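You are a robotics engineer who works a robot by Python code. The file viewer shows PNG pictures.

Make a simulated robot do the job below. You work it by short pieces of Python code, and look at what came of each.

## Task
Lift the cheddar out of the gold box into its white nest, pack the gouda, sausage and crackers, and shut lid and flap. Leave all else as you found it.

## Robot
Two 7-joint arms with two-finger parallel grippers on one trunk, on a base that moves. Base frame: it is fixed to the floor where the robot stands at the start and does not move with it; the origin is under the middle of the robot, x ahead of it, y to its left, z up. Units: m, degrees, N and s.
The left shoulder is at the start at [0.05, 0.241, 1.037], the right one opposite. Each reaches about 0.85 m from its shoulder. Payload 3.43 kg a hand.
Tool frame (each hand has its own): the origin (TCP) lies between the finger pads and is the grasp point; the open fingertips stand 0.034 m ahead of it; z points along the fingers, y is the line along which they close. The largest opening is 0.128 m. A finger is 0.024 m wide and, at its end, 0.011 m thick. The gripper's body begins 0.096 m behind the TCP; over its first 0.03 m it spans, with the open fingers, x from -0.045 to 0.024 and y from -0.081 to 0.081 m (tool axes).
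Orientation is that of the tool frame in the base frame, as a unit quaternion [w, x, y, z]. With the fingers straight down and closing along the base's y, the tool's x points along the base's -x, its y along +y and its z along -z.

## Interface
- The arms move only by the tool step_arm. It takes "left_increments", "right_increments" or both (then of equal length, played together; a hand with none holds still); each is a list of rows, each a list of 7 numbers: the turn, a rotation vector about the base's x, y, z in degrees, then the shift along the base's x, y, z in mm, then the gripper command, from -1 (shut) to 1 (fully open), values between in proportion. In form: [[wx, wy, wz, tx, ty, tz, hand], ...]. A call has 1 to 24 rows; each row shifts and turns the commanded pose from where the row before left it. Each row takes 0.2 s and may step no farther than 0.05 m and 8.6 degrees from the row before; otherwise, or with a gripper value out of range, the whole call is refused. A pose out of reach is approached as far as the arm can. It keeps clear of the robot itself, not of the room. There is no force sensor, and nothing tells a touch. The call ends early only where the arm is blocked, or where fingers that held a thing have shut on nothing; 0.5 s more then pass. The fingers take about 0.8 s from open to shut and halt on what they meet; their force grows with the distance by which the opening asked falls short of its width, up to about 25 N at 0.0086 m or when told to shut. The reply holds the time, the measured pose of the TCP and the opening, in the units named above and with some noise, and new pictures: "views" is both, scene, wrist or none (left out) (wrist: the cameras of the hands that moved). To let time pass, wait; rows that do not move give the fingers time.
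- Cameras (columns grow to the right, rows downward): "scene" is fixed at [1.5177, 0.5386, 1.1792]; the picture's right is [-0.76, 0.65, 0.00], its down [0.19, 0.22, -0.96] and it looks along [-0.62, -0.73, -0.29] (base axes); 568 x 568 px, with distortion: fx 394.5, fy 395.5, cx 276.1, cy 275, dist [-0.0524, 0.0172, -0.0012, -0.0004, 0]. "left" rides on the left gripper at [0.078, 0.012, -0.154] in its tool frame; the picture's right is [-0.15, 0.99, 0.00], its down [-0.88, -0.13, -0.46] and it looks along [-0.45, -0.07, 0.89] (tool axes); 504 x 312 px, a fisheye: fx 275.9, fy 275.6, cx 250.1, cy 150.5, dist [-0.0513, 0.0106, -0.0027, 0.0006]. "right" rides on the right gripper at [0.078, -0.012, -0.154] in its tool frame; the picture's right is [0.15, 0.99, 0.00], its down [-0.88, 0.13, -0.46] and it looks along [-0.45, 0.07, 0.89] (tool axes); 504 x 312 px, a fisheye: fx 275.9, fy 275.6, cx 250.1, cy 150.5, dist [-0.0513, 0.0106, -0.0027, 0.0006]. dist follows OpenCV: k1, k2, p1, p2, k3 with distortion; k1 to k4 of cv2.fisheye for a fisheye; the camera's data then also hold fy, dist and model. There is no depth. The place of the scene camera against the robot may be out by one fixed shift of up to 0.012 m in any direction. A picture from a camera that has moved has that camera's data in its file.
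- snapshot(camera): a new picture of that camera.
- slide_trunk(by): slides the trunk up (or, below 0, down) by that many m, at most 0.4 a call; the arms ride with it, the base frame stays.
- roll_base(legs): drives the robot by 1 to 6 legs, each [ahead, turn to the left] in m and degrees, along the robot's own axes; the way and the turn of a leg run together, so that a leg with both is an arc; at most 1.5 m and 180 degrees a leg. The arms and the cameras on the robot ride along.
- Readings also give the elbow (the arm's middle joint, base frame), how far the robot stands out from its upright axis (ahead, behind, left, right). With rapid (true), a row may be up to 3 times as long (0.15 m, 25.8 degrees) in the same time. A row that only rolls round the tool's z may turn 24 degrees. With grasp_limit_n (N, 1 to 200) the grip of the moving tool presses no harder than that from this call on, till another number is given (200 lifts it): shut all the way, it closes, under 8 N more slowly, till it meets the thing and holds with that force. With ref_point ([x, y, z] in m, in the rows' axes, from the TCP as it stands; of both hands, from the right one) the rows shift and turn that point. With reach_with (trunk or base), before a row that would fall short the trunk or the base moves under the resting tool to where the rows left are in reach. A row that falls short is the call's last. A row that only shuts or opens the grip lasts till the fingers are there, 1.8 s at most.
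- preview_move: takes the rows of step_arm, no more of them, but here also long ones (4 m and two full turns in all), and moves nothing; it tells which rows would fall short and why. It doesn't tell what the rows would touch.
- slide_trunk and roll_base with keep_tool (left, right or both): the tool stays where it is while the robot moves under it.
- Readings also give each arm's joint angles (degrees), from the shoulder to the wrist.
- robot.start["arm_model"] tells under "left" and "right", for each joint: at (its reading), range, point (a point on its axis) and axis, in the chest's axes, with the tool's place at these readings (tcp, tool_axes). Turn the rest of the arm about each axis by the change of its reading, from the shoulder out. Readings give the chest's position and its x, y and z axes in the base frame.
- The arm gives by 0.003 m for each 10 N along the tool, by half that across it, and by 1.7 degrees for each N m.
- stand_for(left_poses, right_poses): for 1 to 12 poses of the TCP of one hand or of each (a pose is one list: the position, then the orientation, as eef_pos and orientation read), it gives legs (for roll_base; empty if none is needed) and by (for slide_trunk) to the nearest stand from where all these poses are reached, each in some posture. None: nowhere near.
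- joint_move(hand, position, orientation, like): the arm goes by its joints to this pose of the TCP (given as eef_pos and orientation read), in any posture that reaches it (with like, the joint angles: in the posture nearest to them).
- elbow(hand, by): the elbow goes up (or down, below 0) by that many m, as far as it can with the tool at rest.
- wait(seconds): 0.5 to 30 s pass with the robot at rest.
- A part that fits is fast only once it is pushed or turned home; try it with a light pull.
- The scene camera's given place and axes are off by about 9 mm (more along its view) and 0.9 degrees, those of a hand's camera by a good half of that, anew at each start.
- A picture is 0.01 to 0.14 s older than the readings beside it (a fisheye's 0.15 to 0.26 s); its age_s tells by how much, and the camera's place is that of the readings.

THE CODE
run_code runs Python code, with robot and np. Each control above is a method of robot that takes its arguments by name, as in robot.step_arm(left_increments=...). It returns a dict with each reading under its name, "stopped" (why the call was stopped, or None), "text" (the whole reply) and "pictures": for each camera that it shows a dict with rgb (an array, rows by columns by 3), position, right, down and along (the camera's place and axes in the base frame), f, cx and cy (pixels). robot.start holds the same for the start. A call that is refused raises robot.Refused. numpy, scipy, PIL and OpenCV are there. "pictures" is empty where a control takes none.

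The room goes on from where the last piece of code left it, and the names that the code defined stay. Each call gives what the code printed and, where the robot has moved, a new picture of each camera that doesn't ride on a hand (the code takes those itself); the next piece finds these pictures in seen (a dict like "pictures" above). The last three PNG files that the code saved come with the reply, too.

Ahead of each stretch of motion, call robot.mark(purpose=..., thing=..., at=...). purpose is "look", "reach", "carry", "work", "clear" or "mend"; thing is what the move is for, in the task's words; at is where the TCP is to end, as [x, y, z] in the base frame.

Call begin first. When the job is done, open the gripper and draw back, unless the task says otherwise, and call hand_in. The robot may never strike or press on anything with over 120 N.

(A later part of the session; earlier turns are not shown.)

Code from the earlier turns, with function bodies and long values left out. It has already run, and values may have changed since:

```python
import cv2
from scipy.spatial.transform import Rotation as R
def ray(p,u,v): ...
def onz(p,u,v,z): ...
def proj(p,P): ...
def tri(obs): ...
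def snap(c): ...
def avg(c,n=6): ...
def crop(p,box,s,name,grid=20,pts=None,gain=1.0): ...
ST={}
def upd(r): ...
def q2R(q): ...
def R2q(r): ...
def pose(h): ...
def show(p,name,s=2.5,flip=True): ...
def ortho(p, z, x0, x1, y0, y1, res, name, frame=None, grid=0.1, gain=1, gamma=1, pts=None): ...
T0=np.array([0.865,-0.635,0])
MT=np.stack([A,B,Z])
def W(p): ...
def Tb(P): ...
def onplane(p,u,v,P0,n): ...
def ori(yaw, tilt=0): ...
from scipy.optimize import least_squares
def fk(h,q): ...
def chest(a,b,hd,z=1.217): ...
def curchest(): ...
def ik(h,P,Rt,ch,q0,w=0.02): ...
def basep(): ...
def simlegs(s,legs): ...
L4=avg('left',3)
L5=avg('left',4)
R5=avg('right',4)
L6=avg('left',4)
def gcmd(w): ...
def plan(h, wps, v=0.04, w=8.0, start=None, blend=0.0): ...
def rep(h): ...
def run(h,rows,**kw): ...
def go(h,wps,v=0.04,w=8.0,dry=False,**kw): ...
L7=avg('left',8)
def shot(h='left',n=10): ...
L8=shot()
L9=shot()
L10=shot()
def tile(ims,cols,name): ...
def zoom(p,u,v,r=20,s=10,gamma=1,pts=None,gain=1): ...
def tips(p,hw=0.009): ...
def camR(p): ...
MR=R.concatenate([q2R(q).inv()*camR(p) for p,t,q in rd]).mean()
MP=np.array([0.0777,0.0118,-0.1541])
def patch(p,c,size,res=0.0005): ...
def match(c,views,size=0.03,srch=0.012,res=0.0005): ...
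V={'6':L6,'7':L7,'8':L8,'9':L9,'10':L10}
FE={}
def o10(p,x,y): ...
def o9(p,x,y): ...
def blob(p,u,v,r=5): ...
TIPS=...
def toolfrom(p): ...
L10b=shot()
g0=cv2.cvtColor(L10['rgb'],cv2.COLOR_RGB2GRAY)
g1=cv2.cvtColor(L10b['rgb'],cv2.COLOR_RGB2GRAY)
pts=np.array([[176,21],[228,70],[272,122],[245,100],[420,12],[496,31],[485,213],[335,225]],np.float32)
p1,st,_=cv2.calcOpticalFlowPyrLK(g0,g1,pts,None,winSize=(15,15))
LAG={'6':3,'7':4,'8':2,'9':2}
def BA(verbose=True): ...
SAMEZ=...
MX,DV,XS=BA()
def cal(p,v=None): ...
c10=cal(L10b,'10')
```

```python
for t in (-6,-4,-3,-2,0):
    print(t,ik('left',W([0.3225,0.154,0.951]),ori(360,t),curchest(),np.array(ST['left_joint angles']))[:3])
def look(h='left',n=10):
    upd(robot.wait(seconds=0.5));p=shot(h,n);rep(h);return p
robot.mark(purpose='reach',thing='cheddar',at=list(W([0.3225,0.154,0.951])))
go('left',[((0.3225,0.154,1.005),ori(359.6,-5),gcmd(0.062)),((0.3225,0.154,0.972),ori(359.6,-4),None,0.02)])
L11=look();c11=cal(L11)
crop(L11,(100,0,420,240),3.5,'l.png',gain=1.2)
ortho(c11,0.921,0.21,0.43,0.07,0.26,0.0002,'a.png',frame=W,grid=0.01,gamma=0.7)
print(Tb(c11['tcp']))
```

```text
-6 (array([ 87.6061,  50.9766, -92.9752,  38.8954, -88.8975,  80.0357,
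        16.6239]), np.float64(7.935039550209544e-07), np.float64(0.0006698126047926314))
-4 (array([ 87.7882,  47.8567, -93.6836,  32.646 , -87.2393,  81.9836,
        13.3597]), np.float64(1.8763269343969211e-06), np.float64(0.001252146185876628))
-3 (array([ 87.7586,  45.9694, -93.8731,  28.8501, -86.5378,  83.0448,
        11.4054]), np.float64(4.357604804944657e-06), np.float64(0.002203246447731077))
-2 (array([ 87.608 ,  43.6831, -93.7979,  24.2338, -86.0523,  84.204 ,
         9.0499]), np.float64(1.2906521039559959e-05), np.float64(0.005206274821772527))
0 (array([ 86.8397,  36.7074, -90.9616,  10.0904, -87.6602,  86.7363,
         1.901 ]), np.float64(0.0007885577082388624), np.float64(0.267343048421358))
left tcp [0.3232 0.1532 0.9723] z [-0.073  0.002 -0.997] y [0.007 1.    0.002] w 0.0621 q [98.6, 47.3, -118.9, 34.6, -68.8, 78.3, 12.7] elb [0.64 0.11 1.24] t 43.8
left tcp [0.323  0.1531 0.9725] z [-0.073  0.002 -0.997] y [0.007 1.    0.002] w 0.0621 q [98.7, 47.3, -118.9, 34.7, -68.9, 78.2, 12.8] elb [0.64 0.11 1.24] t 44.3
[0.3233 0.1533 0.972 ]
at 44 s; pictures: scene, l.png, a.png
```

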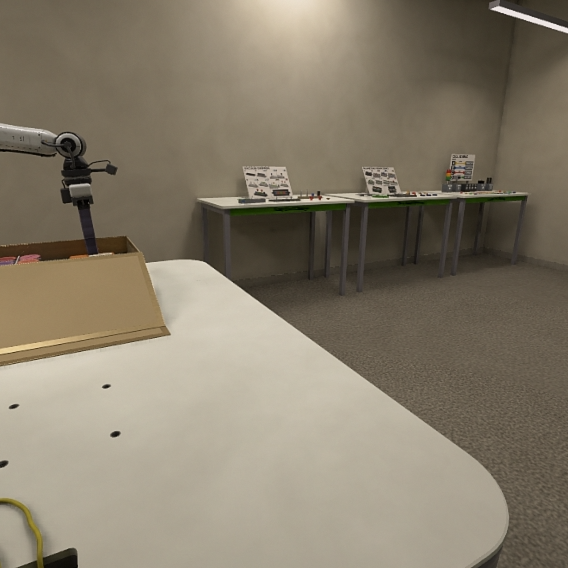

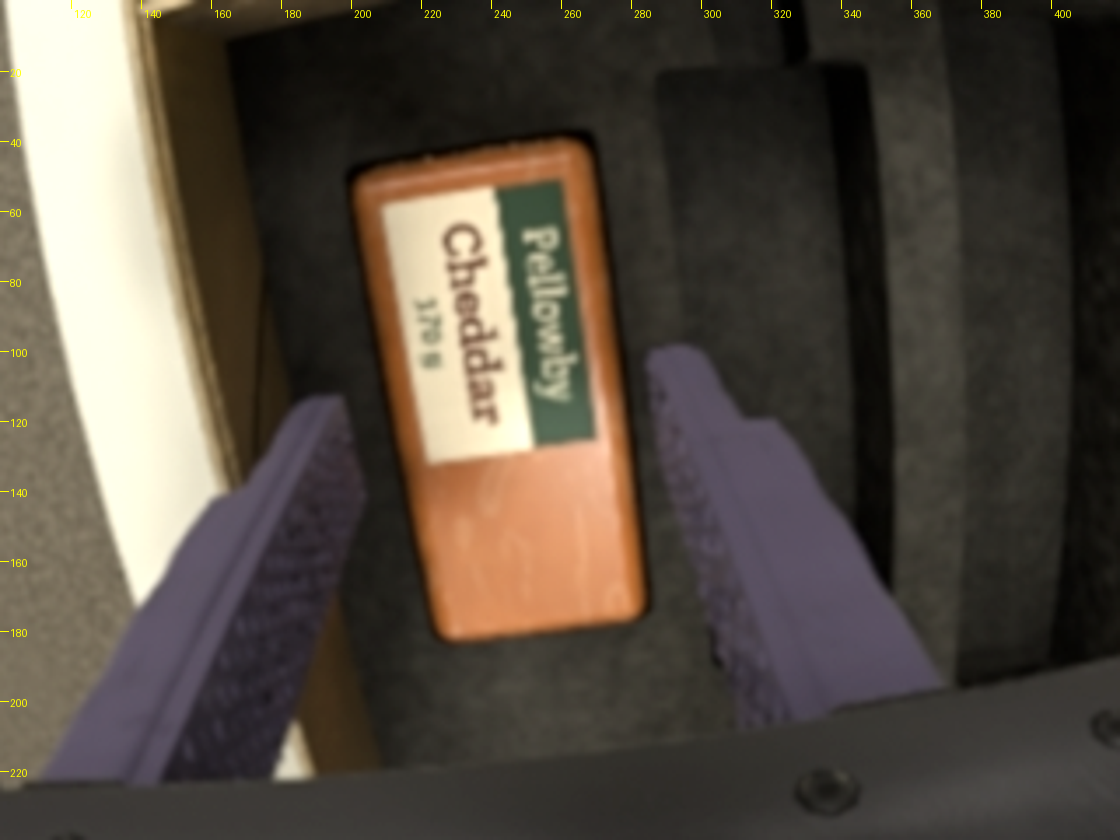

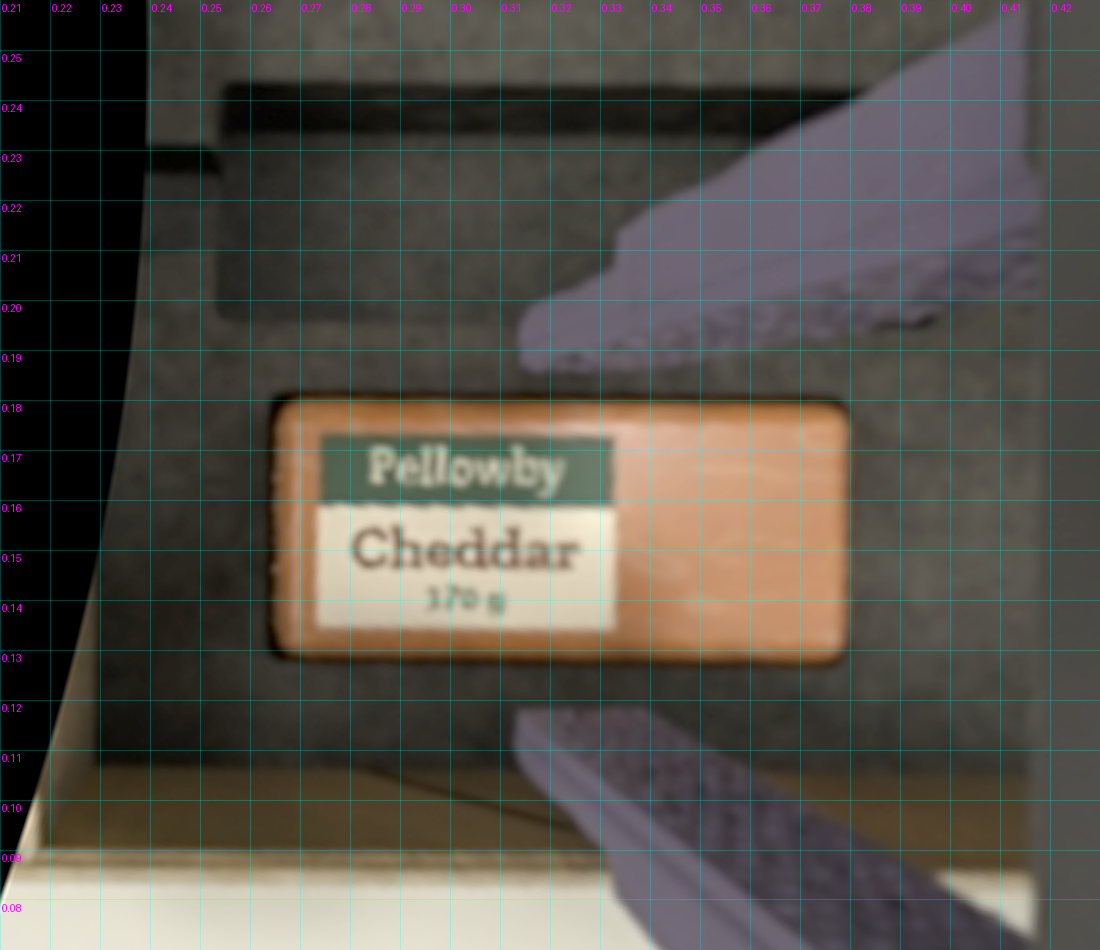

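```python
def grip(h,g,**kw): return run(h,[[0,0,0,0,0,0,float(g)]],**kw)
go('left',[((0.3235,0.1541,0.9515),ori(359.5,-3.5),None,0.008)])
grip('left',-1,grasp_limit_n=20)
L12=look();c12=cal(L12)
crop(L12,(100,0,420,240),3.5,'l.png',gain=1.2)
ortho(c12,0.921,0.21,0.43,0.07,0.26,0.0002,'a.png',frame=W,grid=0.01,gamma=0.7)
print(Tb(c12['tcp']))
```

```text
left tcp [0.323  0.1558 0.9545] z [-0.062 -0.001 -0.998] y [ 0.004  1.    -0.001] w 0.062 q [95.4, 45.4, -118.1, 31.1, -67.8, 77.6, 11.3] elb [0.63 0.12 1.23] t 45.4
left tcp [0.3231 0.1559 0.9545] z [-0.061  0.002 -0.998] y [0.005 1.    0.001] w 0.0507 q [95.3, 45.3, -118.0, 30.7, -67.7, 77.8, 11.2] elb [0.63 0.12 1.23] t 46.3
left tcp [0.3231 0.1559 0.9545] z [-0.061  0.002 -0.998] y [0.005 1.    0.001] w 0.0507 q [95.3, 45.3, -118.0, 30.7, -67.7, 77.8, 11.2] elb [0.63 0.12 1.23] t 46.8
[0.3231 0.1562 0.9543]
at 47 s; pictures: scene, l.png, a.png
```

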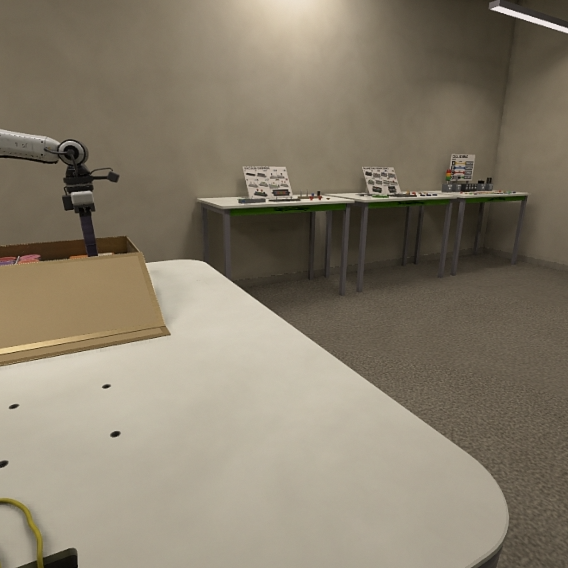

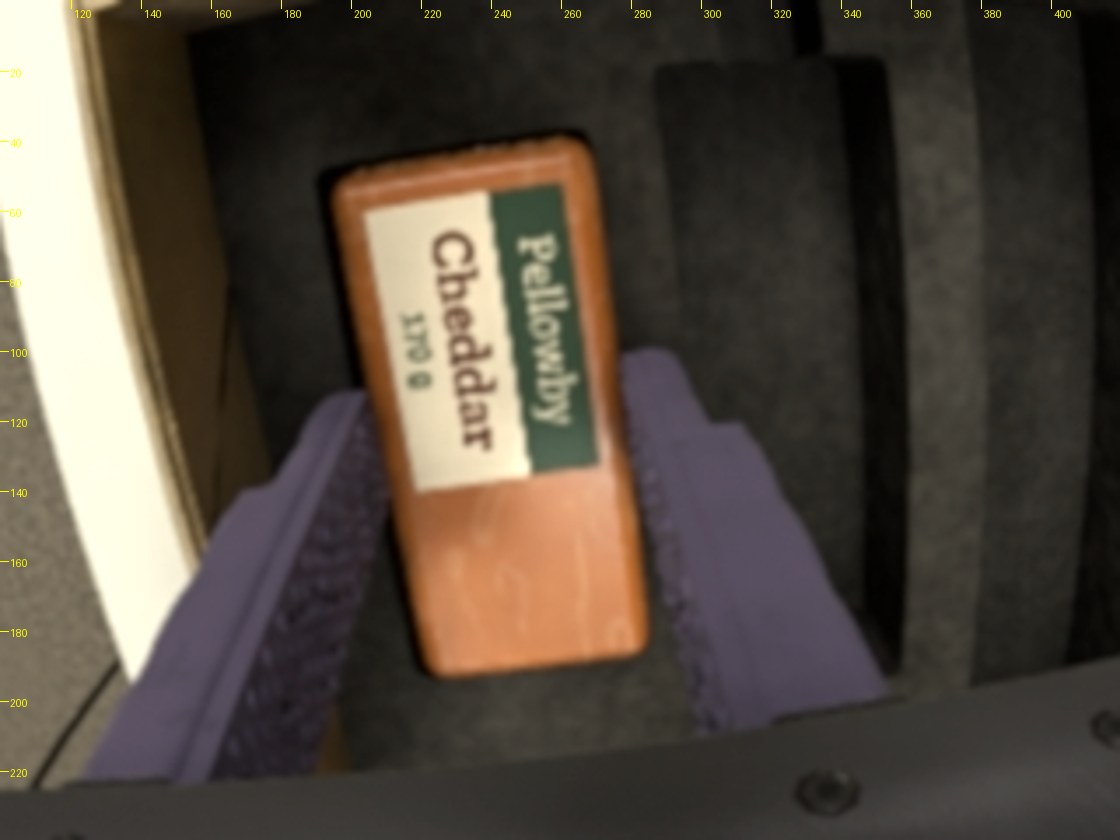

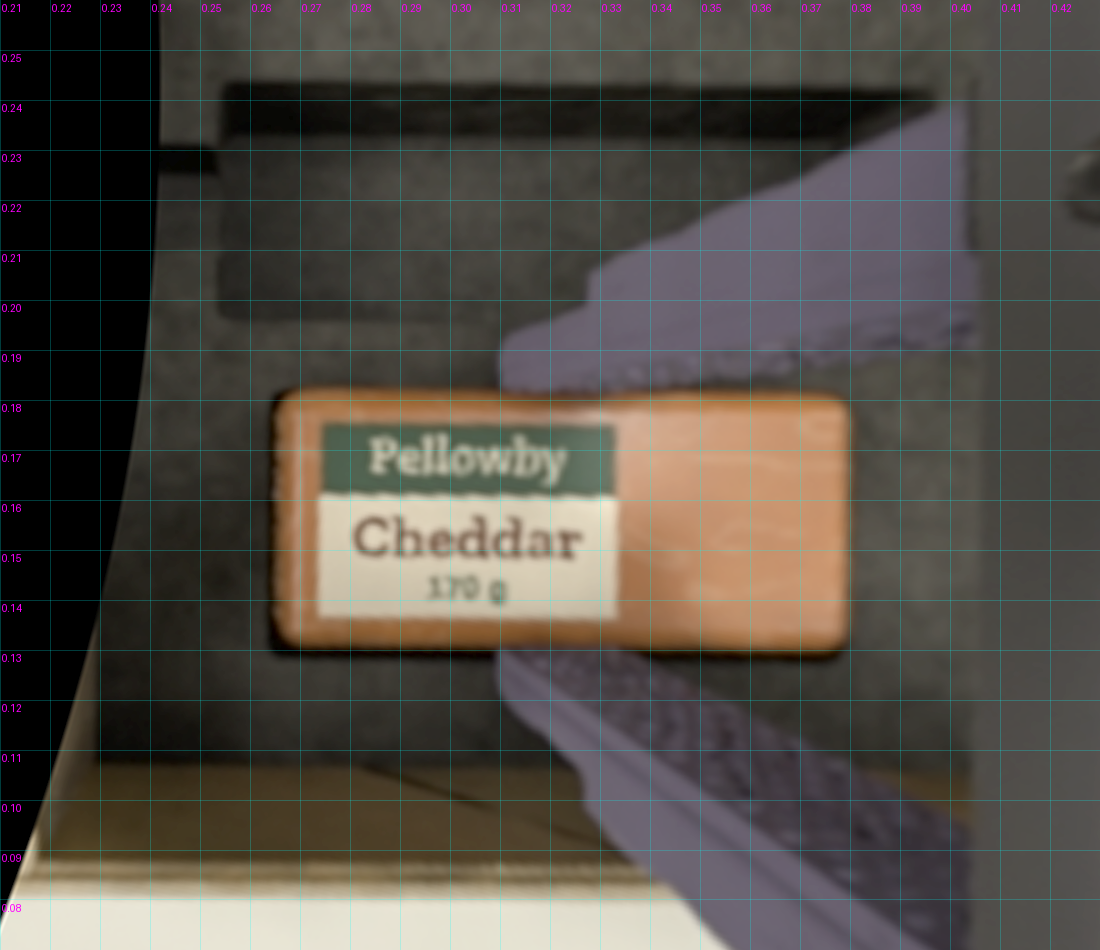

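```python
CMD={'left':(pose('left')[0]-W([0.0004,0.0005,0.0033])+T0,pose('left')[1]),'right':pose('right')}
_run=run
def run(h,rows,**kw):
    r=_run(h,rows,**kw);P,Q=CMD[h]
    for w in rows: P=P+np.array(w[3:6])/1000;Q=R.from_rotvec(np.radians(w[:3]))*Q
    CMD[h]=pose(h) if r['stopped'] else (P,Q)
    print('  meas-cmd mm',(MT@(pose(h)[0]-P)*1000).round(1),'deg',np.degrees(MT@(pose(h)[1]*Q.inv()).as_rotvec()).round(2))
    return r
def go(h,wps,v=0.04,w=8.0,dry=False,**kw):
    rows=plan(h,wps,v,w,start=CMD[h])
    if len(rows)<=24: t=robot.preview_move(**{h+'_increments':rows})['text']
    else: t=robot.preview_move(**{h+'_increments':plan(h,[x[:3] for x in wps],0.1,30,start=CMD[h])})['text']
    if dry or 'every row is in reach' not in t:
        print(len(rows),'rows; PREVIEW:',t);return None
    return run(h,rows,**kw)
robot.mark(purpose='carry',thing='cheddar',at=list(W([0.742,0.5,0.92])))
go('left',[((0.3228,0.155,0.962),ori(359.6,-3.5),None,0.005),((0.3228,0.155,0.995),ori(359.6,-3.5),None,0.011)])
L13=look();c13=cal(L13)
crop(L13,(100,0,420,240),3.5,'l.png',gain=1.2)
S=avg('scene');crop(S,(20,150,180,290),6,'s.png')
```

```text
left tcp [0.3226 0.1568 0.9938] z [-0.058 -0.002 -0.998] y [ 0.01   1.    -0.003] w 0.0507 q [100.2, 45.9, -118.1, 32.2, -69.4, 82.0, 11.5] elb [0.63 0.11 1.25] t 48.6
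  meas-cmd mm [-0.2  1.8 -1.2] deg [-0.15 -0.17 -0.19]
left tcp [0.3225 0.1565 0.9937] z [-0.058 -0.002 -0.998] y [ 0.01   1.    -0.003] w 0.0507 q [100.2, 45.9, -118.1, 32.1, -69.3, 82.0, 11.5] elb [0.63 0.11 1.25] t 49.1
at 49 s; pictures: scene, l.png, s.png
```

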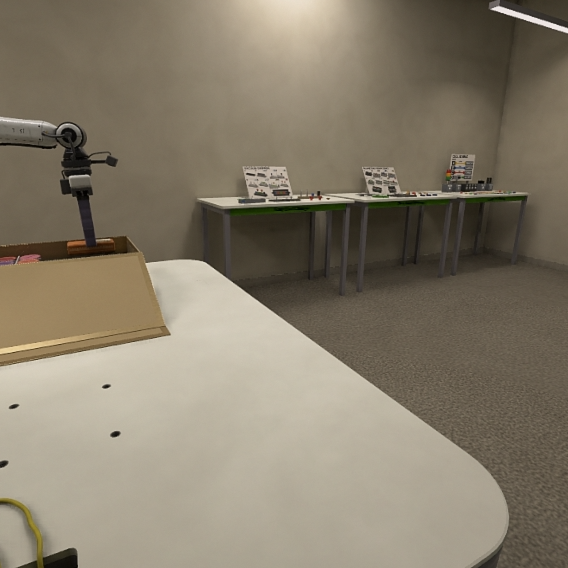

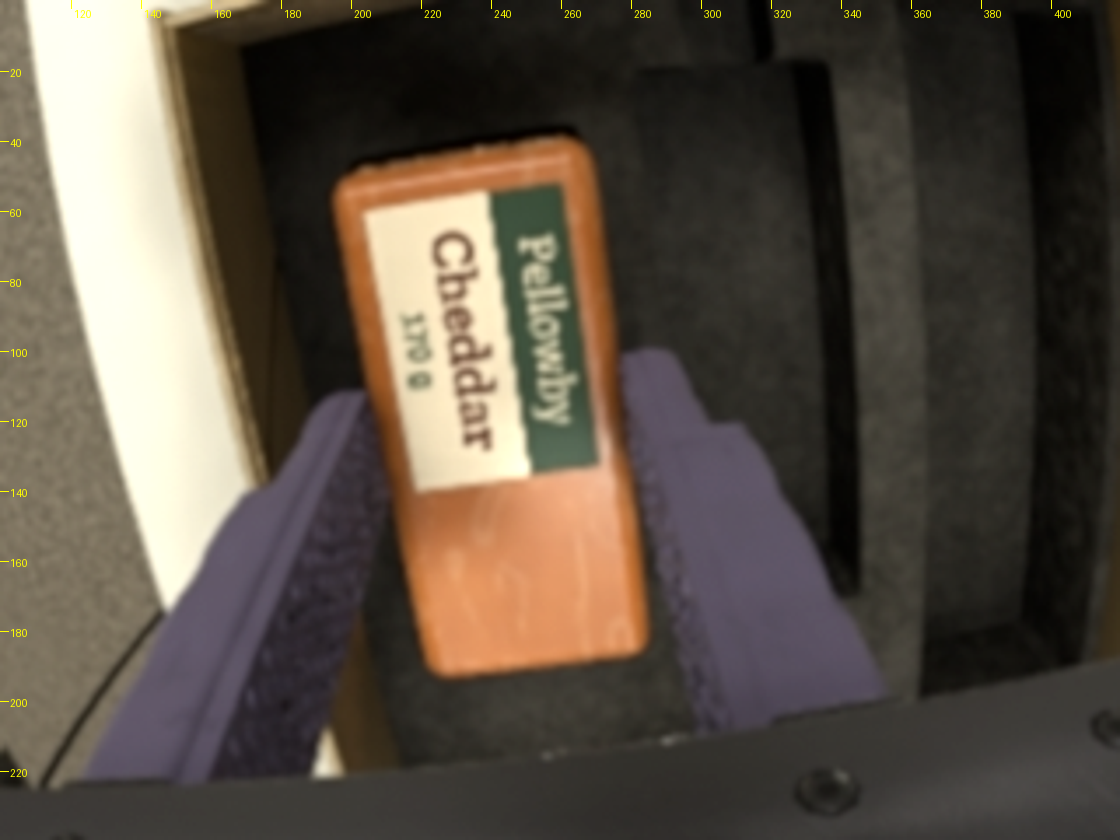

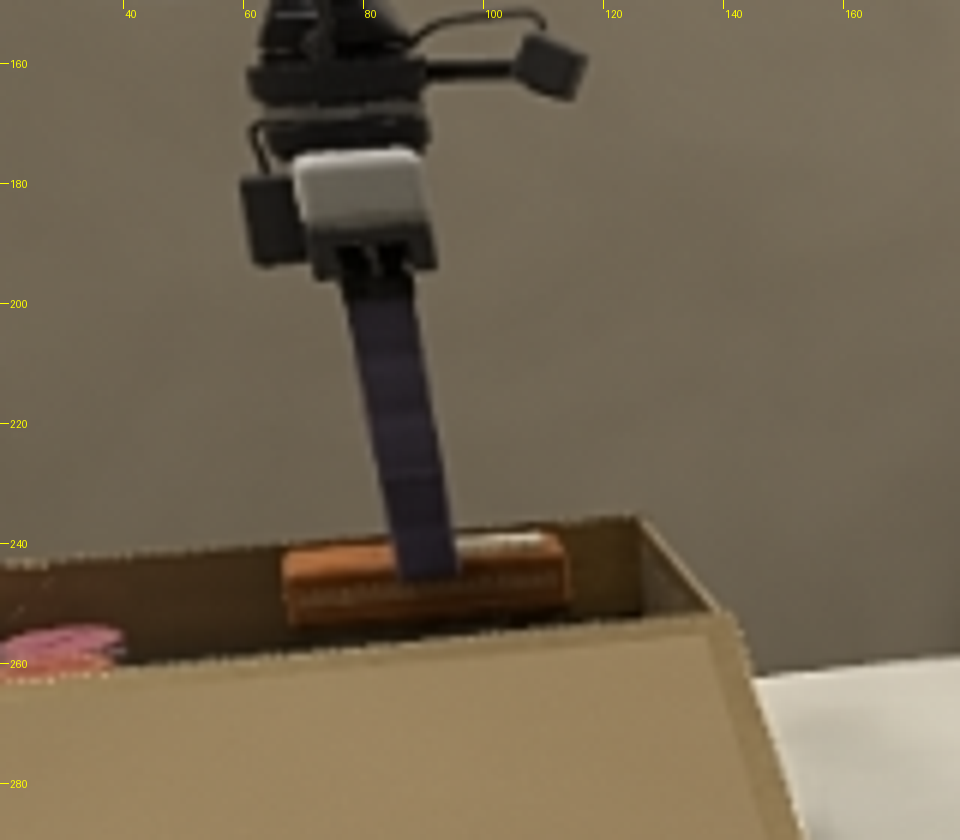

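```python
go('left',[((0.33,0.165,1.04),ori(358,-3.5),None,0.025),((0.37,0.21,1.065),ori(348,-3.5),None,0.032),((0.62,0.47,1.055),ori(280,-3.5),None,0.037),((0.66,0.505,1.04),ori(270,-3.5),None,0.028)])
L14=look();c14=cal(L14);c7=cal(L7,'7');c8=cal(L8,'8')
crop(L14,(0,0,504,240),2.5,'l.png')
tile([ortho(c,0.865,0.66,0.83,0.36,0.63,0.0003,None,frame=W,grid=0.01,gamma=2) for c in (c7,c14)],2,'a.png')
```

```text
left tcp [0.6613 0.5084 1.0401] z [-0.004  0.065 -0.998] y [ 1.    -0.007 -0.005] w 0.0507 q [115.2, 28.3, -110.3, 102.7, -70.5, 74.6, 6.7] elb [0.64 0.2  1.33] t 53.0
  meas-cmd mm [1.3 3.4 0.1] deg [ 0.22  0.26 -0.41]
left tcp [0.661  0.5081 1.0402] z [-0.006  0.066 -0.998] y [ 1.    -0.006 -0.006] w 0.0507 q [115.2, 28.4, -110.3, 102.8, -70.5, 74.6, 6.8] elb [0.64 0.2  1.33] t 53.5
at 53 s; pictures: scene, l.png, a.png
```

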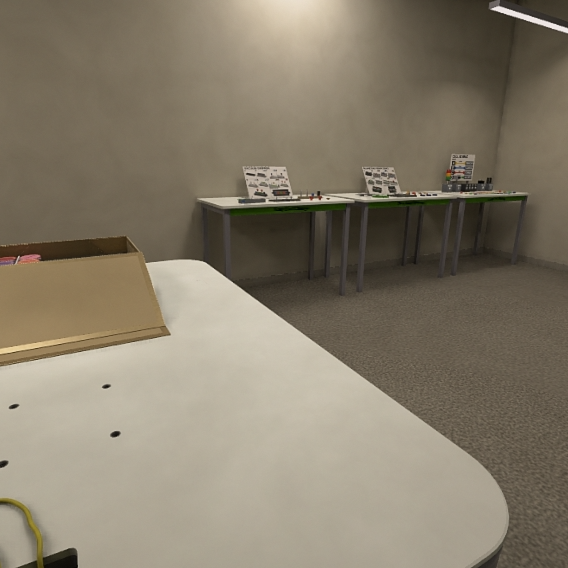

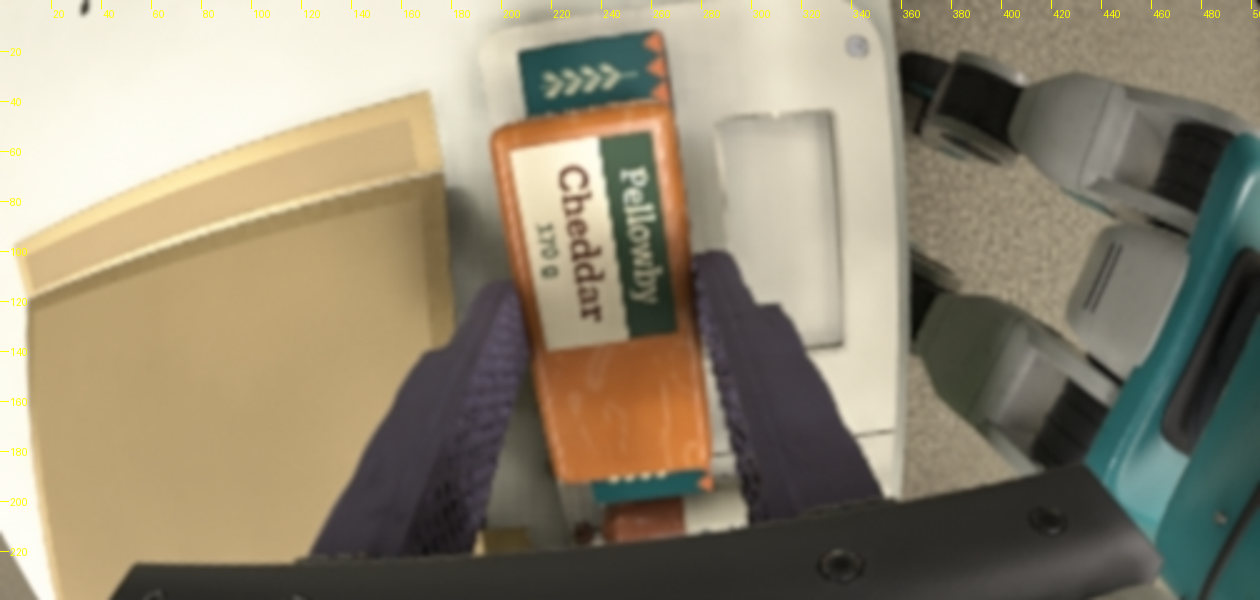

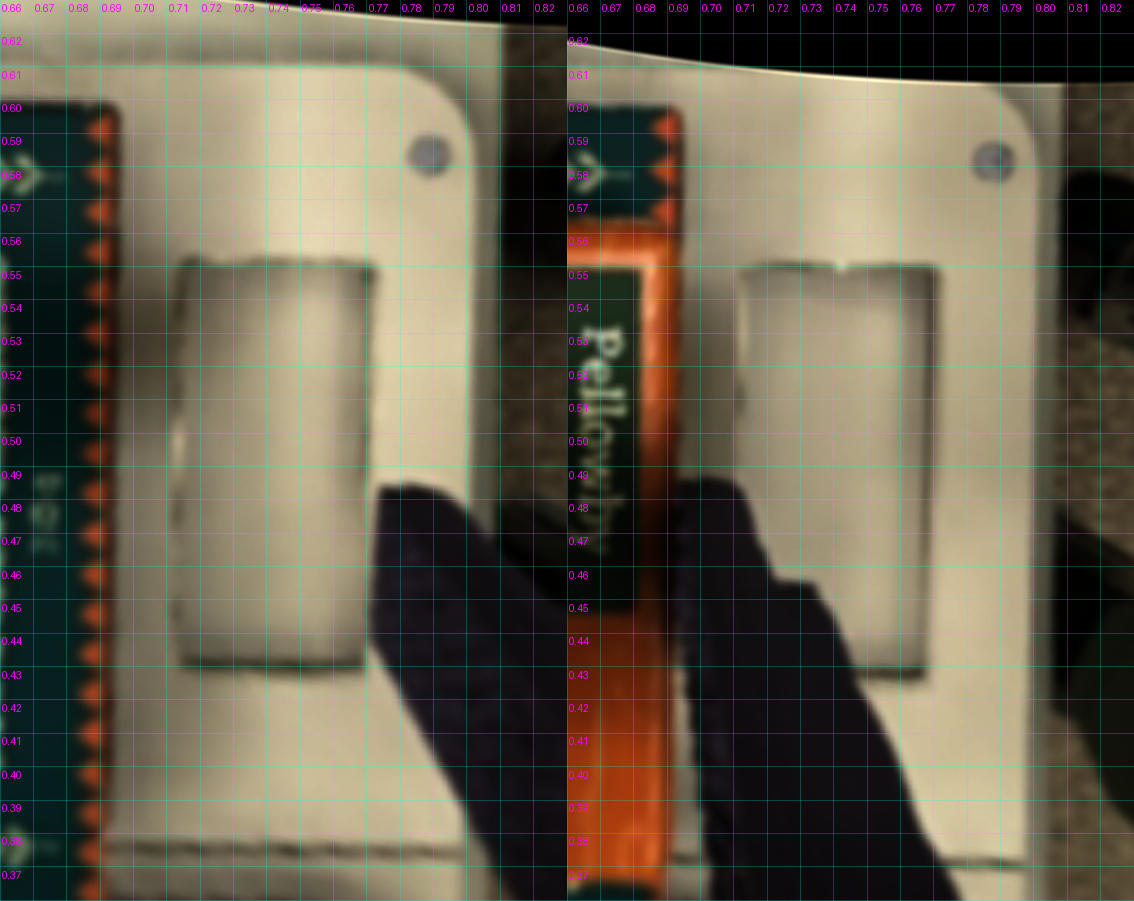

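```python
V.update({'11':L11,'12':L12,'13':L13,'14':L14})
def addobs(f,ref,new,size=0.02,srch=0.006,thr=0.8,c=None):
    cr=cal(V[ref],ref if ref in DV else None)
    if c is None: c=Tb(onz(cr,*FE[f][ref],XS[f][2]))
    for n in new:
        o,sc=match(c,[cr,cal(V[n],n if n in DV else None)],size,srch,0.0003)
        FE.setdefault(f,{}).setdefault(ref,o[0])
        print(f,n,sc,np.round(o[1],1))
        if sc[0]>=thr: FE[f][n]=o[1]
    if len(FE[f])<2: del FE[f]
for f in ['flapN','creaseN','screw','chev1']: addobs(f,'7',['14'])
addobs('creaseF','7',['14'],size=0.016)
for f in ['lab1','lab2']: addobs(f,'10',['11'])
addobs('sp_lt','10',['11','12','13'],size=0.01,srch=0.004)
addobs('sp_lb','10',['11','12','13'],size=0.012,srch=0.004,c=(0.2535,0.196,0.9163))
addobs('nest_rt','7',['14'],c=(0.772,0.551,0.865))
MX,DV,XS=BA()
c12=cal(L12,'12');c14=cal(L14,'14');c7=cal(L7,'7');c8=cal(L8,'8')
tile([ortho(c,XS['screw'][2],0.66,0.83,0.36,0.63,0.0003,None,frame=W,grid=0.01,gamma=2) for c in (c8,c14)],2,'a.png')
print(Tb(c12['tcp']),Tb(c14['tcp']))
```

```text
flapN 14 [0.99] [171.1  35.5]
creaseN 14 [0.98] [176.2  68.1]
screw 14 [0.97] [342.4  18.2]
chev1 14 [0.86] [234.4  34.3]
creaseF 14 [0.99] [ 10.4 118.8]
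lab1 11 [0.98] [236.7  66.2]
lab2 11 [0.98] [248.3 119.9]
sp_lt 11 [1.0] [345.9  18.4]
sp_lt 12 [0.99] [351.2  16.9]
sp_lt 13 [1.0] [335.   17.5]
sp_lb 11 [0.97] [286.2  22.4]
sp_lb 12 [0.96] [285.8  21. ]
sp_lb 13 [0.79] [280.6  21.5]
nest_rt 14 [0.99] [332.5  43.8]
mount [-0.0091  0.0032  0.0033 -0.0034  0.0002  0.0005 -0.0004 -0.0003] sd [0.0006 0.0004 0.0011 0.0017 0.0025 0.0018 0.0002 0.001 ] cost 21.795486508731827
lab1 [0.2826 0.1548 0.925 ] {'8': [0.1, -0.2], '9': [-0.0, 0.1], '10': [-0.0, 0.0], '11': [-0.0, -0.0]}
lab2 [0.3248 0.1568 0.925 ] {'8': [-0.1, -0.5], '9': [-0.1, 0.1], '10': [-0.0, 0.1], '11': [-0.0, 0.0]}
chev1 [0.6594 0.5732 0.9198] {'7': [0.1, -0.4], '8': [-0.1, -0.0], '14': [-0.0, 0.3]}
chev2 [0.6525 0.4092 0.9197] {'7': [-0.2, 0.1], '8': [0.2, 0.1]}
txt [0.6581 0.5422 0.9198] {'7': [0.1, -0.0], '8': [-0.1, -0.0]}
oliv [0.5123 0.3059 0.9173] {'8': [-0.0, -0.1], '9': [-0.1, 0.1]}
sp_rb [0.3985 0.1965 0.9176] {'8': [-0.1, 0.5], '9': [-0.1, 0.1], '10': [0.3, -0.3]}
sn_rb [0.4184 0.2103 0.9176] {'8': [-0.0, 0.2], '9': [0.1, -0.2], '10': [-0.0, 0.1]}
sp_lt [0.2544 0.2442 0.9177] {'8': [0.2, -0.1], '10': [0.1, 0.1], '11': [0.0, -0.0], '12': [-0.1, -0.1], '13': [-0.2, 0.0]}
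sp_rt [0.3988 0.2438 0.9176] {'8': [-0.0, 0.1], '9': [0.1, -0.0]}
cp_rb [0.4493 0.2647 0.9176] {'8': [-0.0, 0.2], '9': [0.2, -0.1]}
flapN [0.5782 0.5899 0.8586] {'7': [-0.1, 0.0], '8': [0.2, 0.1], '9': [0.0, 0.3], '10': [-0.1, -0.3], '14': [-0.1, 0.0]}
creaseN [0.5773 0.5473 0.8588] {'7': [0.1, -0.0], '8': [-0.2, -0.1], '10': [-0.2, -0.1], '14': [0.2, -0.1]}
flapF [0.2253 0.5918 0.8586] {'6': [-0.6, -0.1], '7': [0.0, 0.4], '10': [0.2, -0.1]}
creaseF [0.2253 0.5504 0.8586] {'6': [0.7, -0.0], '7': [-0.2, -0.2], '10': [0.1, 0.1], '14': [0.1, -0.0]}
screw [0.7868 0.5816 0.8696] {'7': [0.1, 0.3], '8': [-0.0, -0.0], '14': [-0.0, -0.2]}
hole2 [0.3507 0.7239 0.8584] {'6': [-0.1, 0.0], '7': [0.0, 0.0], '9': [-0.0, -0.0]}
sp_lb [0.255  0.1951 0.9269] {'10': [-0.2, 0.1], '11': [0.1, -0.0], '12': [0.1, -0.0]}
nest_rt [0.7722 0.5496 0.8617] {'7': [0.0, 0.0], '14': [-0.0, -0.0]}
[[-0.5, -0.2], [-0.1, -0.5], [-0.3, 0.3], [0.3, 0.3], [0.3, -0.5], [0.5, 0.1], [-0.2, 0.4]]
6 [ 0.5 -0.2 -0.2] [-0.6 -1.6  0.8]
7 [-0.8 -2.5  4.9] [ -4.3   6.4 -36.7]
8 [-0.  -0.7  0.1] [-1.3 -0.2 -2.6]
9 [1.9 0.7 0.5] [ 1.3 -1.9 -7. ]
10 [ 0.   0.4 -0.1] [0.1 0.6 0.8]
11 [-0.2  0.1  0.1] [ 0.   0.1 -0. ]
12 [-0.3  0.  -0. ] [-0.   0.   0.1]
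13 [ 0.1 -0.4 -0.1] [-0.2 -0.   0.2]
14 [ 0.1  0.1 -0.1] [ 0.1 -0.2  0.3]
[0.3228 0.1562 0.9543] [0.6609 0.5073 1.0392]
at 53 s; pictures: a.png
```

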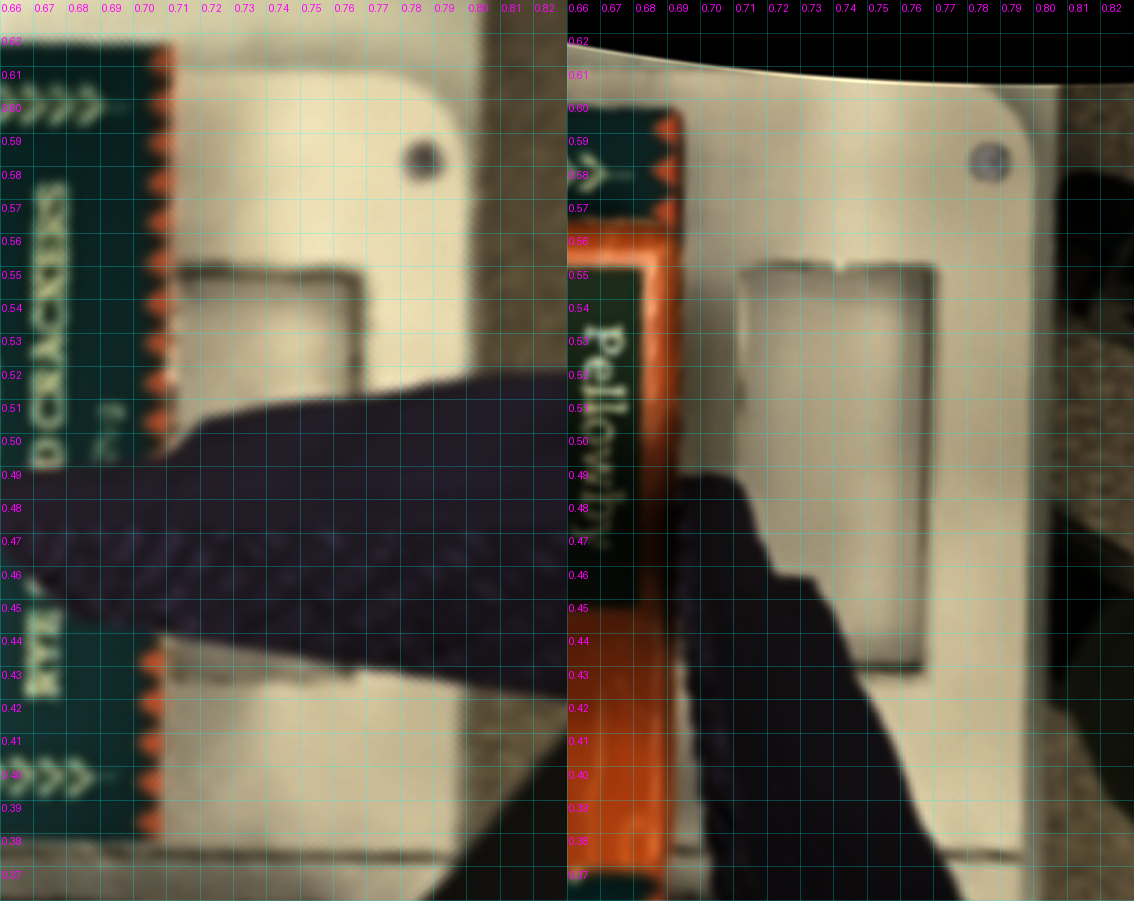

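```python
del FE['sp_lb'];del FE['nest_rt']
def off(h='left'): return MT@(pose(h)[0]-CMD[h][0])
def offR(h='left'): return pose(h)[1]*CMD[h][1].inv()
o=off();T=np.array([0.7395,0.4885,0.935])-o;Qn=ori(268.7,-3.5)
go('left',[(T+[-0.012,0.003,0.075],Qn,None,0.028),(T+[0,0,0.045],Qn,None,0.02),(T,Qn,None,0.015)])
L15=look();c15=cal(L15)
crop(L15,(0,0,504,240),2.5,'l.png')
ortho(c15,0.869,0.58,0.83,0.36,0.63,0.0003,'a.png',frame=W,grid=0.01,gamma=1.5)
print(Tb(c15['tcp']))
```

```text
left tcp [0.7388 0.4858 0.9338] z [-0.002  0.061 -0.998] y [ 1.    -0.024 -0.003] w 0.0507 q [107.7, 25.5, -117.9, 118.6, -86.8, 61.9, 26.1] elb [0.64 0.22 1.29] t 55.6
  meas-cmd mm [ 0.3  0.4 -1. ] deg [-0.01  0.18 -0.09]
left tcp [0.7388 0.4859 0.9343] z [-0.003  0.065 -0.998] y [ 1.    -0.024 -0.005] w 0.0507 q [107.7, 25.5, -117.9, 118.6, -86.7, 61.9, 26.1] elb [0.64 0.22 1.29] t 56.1
[0.7382 0.4855 0.9344]
at 56 s; pictures: scene, l.png, a.png
```

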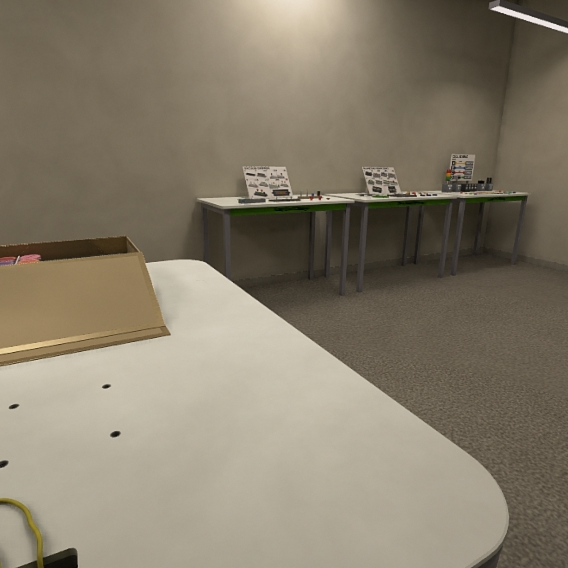

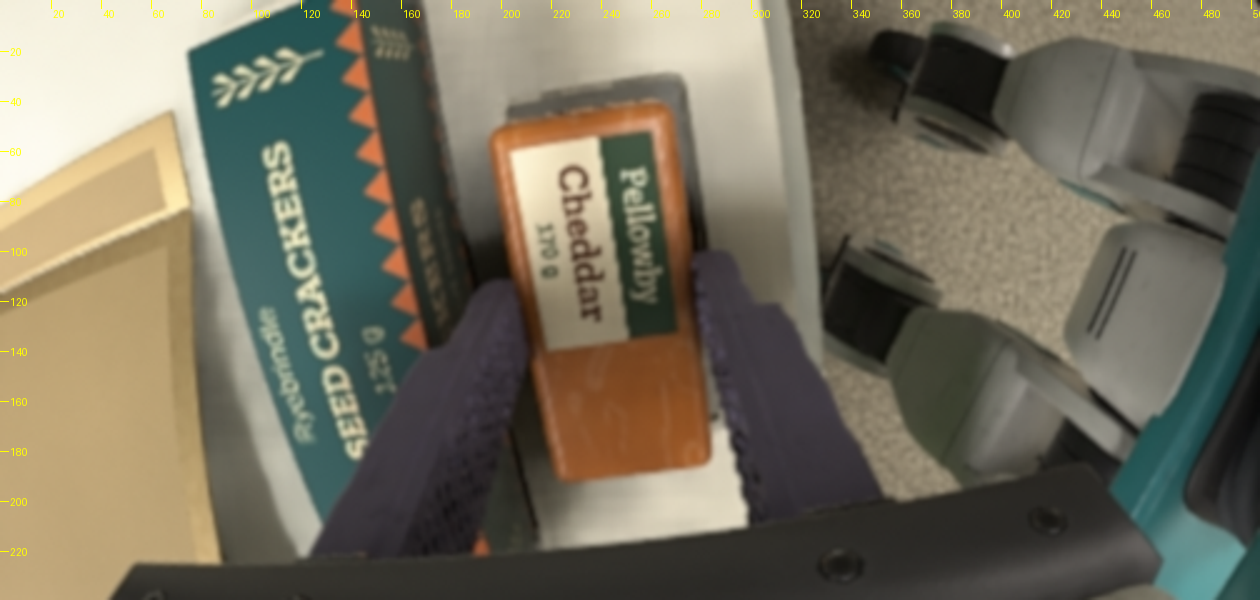

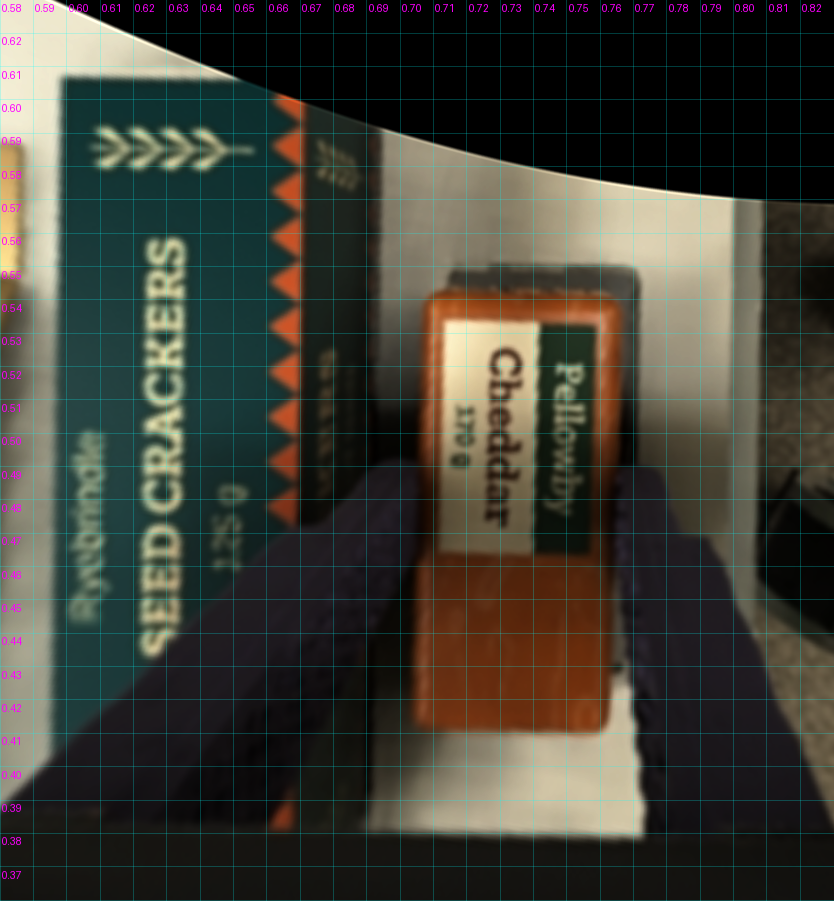

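```python
def cmdT(h='left'): return Tb(CMD[h][0])
T=cmdT()+[0.0027,0.0012,0]
go('left',[(T+[0,0,-0.006],Qn,None,0.006),(T+[0,0,-0.0195],Qn,None,0.005)])
L16=look();c16=cal(L16)
ortho(c16,0.869,0.58,0.83,0.36,0.63,0.0003,'a.png',frame=W,grid=0.01,gamma=1.0)
def flow(p,q,pts):
    a=np.array(pts,np.float32);b,_,_=cv2.calcOpticalFlowPyrLK(cv2.cvtColor(p['rgb'],cv2.COLOR_RGB2GRAY),cv2.cvtColor(q['rgb'],cv2.COLOR_RGB2GRAY),a,None,winSize=(15,15));return (b-a).round(2)
print(flow(L15,L16,[[236,70],[245,125]]))
```

```text
left tcp [0.7394 0.4874 0.9144] z [ 0.001  0.061 -0.998] y [ 1.    -0.022 -0.   ] w 0.0507 q [105.9, 24.0, -119.9, 117.5, -88.8, 59.8, 26.9] elb [0.64 0.23 1.29] t 57.6
  meas-cmd mm [-1.8  0.8 -0.9] deg [0.01 0.01 0.06]
left tcp [0.7395 0.4873 0.9144] z [-0.     0.062 -0.998] y [ 1.    -0.022 -0.002] w 0.0507 q [106.0, 24.0, -119.9, 117.5, -88.8, 59.9, 27.1] elb [0.64 0.23 1.29] t 58.1
[[ 0.   -0.05]
 [ 0.04 -0.01]]
at 58 s; pictures: scene, a.png
```

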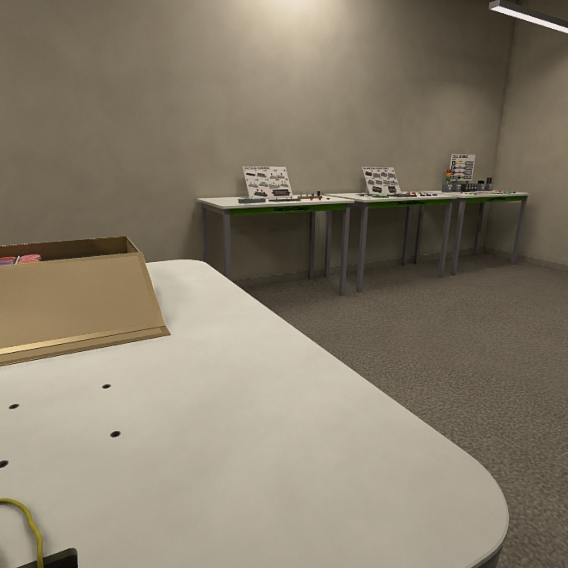

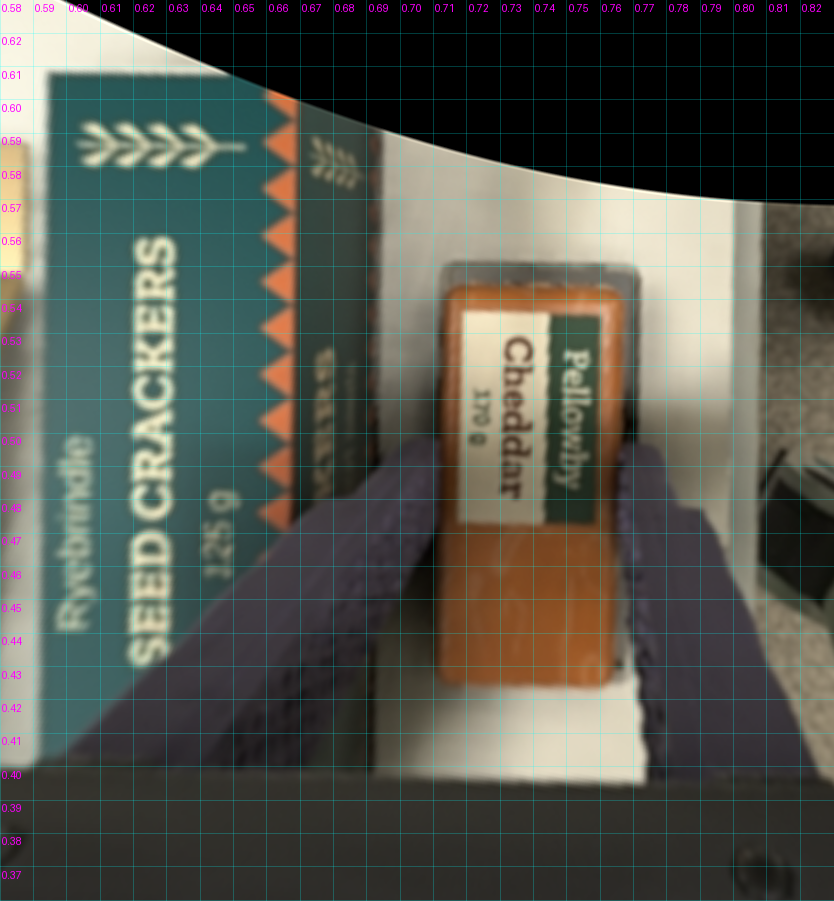

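```python
def nudge(d,h='left',v=0.004,Q=None,g=None,**kw): return go(h,[(cmdT(h)+np.array(d),Q if Q is not None else CMD[h][1],g,v)],**kw)
nudge([0.0005,0,-0.004],v=0.002)
L17=look();print(flow(L16,L17,[[236,70],[245,125]]))
```

```text
left tcp [0.7396 0.4876 0.9144] z [ 0.003  0.06  -0.998] y [ 1.    -0.026  0.001] w 0.0507 q [105.9, 23.9, -119.8, 117.4, -88.8, 59.9, 26.9] elb [0.63 0.23 1.29] t 58.7
  meas-cmd mm [-2.1  1.   3.1] deg [-0.07 -0.07 -0.17]
left tcp [0.7396 0.4877 0.9144] z [ 0.001  0.061 -0.998] y [ 1.    -0.024 -0.   ] w 0.0507 q [105.9, 23.9, -119.8, 117.4, -88.8, 59.9, 26.9] elb [0.63 0.23 1.29] t 59.2
[[-0.04 -0.02]
 [-0.02  0.06]]
at 59 s; pictures: scene
```

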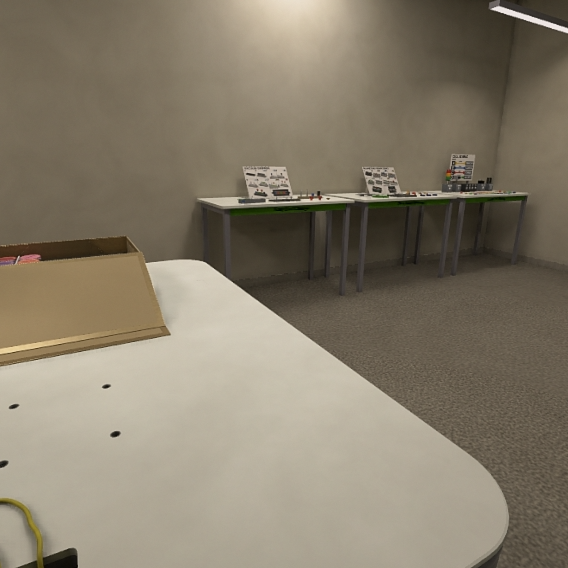

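```python
robot.mark(purpose='clear',thing='cheddar',at=list(W([0.738,0.495,1.0])))
run('left',[[0,0,0,0,0,2.5,gcmd(0.064)],[0,0,0,0,0,0,gcmd(0.064)],[0,0,0,0,0,0,gcmd(0.064)]])
go('left',[((0.741,0.487,0.95),Qn,None,0.02),((0.738,0.495,1.0),Qn,gcmd(0.075),0.027)])
L18=look();c18=cal(L18)
crop(L18,(0,0,504,240),2.5,'l.png')
c5=cal(L5);c4=cal(L4)
tile([ortho(c,0.883,0.5,0.7,0.66,0.86,0.0004,None,frame=W,grid=0.02) for c in (c5,R5,c4,cal(L9,'9'))],2,'a.png')
```

```text
left tcp [0.7408 0.4885 0.9138] z [ 0.003  0.06  -0.998] y [ 1.    -0.024  0.001] w 0.0643 q [105.6, 23.7, -120.0, 117.4, -89.2, 59.7, 27.4] elb [0.63 0.23 1.28] t 60.1
  meas-cmd mm [-0.9  1.9 -0. ] deg [-0.06 -0.07 -0.1 ]
left tcp [0.7355 0.4945 0.9989] z [-0.003  0.062 -0.998] y [ 1.    -0.024 -0.005] w 0.0745 q [114.6, 25.9, -112.4, 117.1, -76.2, 67.6, 21.9] elb [0.64 0.21 1.33] t 61.4
  meas-cmd mm [-2.5 -0.5 -1.1] deg [ 0.07  0.27 -0.09]
left tcp [0.7354 0.495  0.9986] z [-0.004  0.061 -0.998] y [ 1.    -0.024 -0.006] w 0.0745 q [114.6, 25.9, -112.4, 117.0, -76.2, 67.6, 21.9] elb [0.64 0.21 1.33] t 61.9
at 62 s; pictures: scene, l.png, a.png
```

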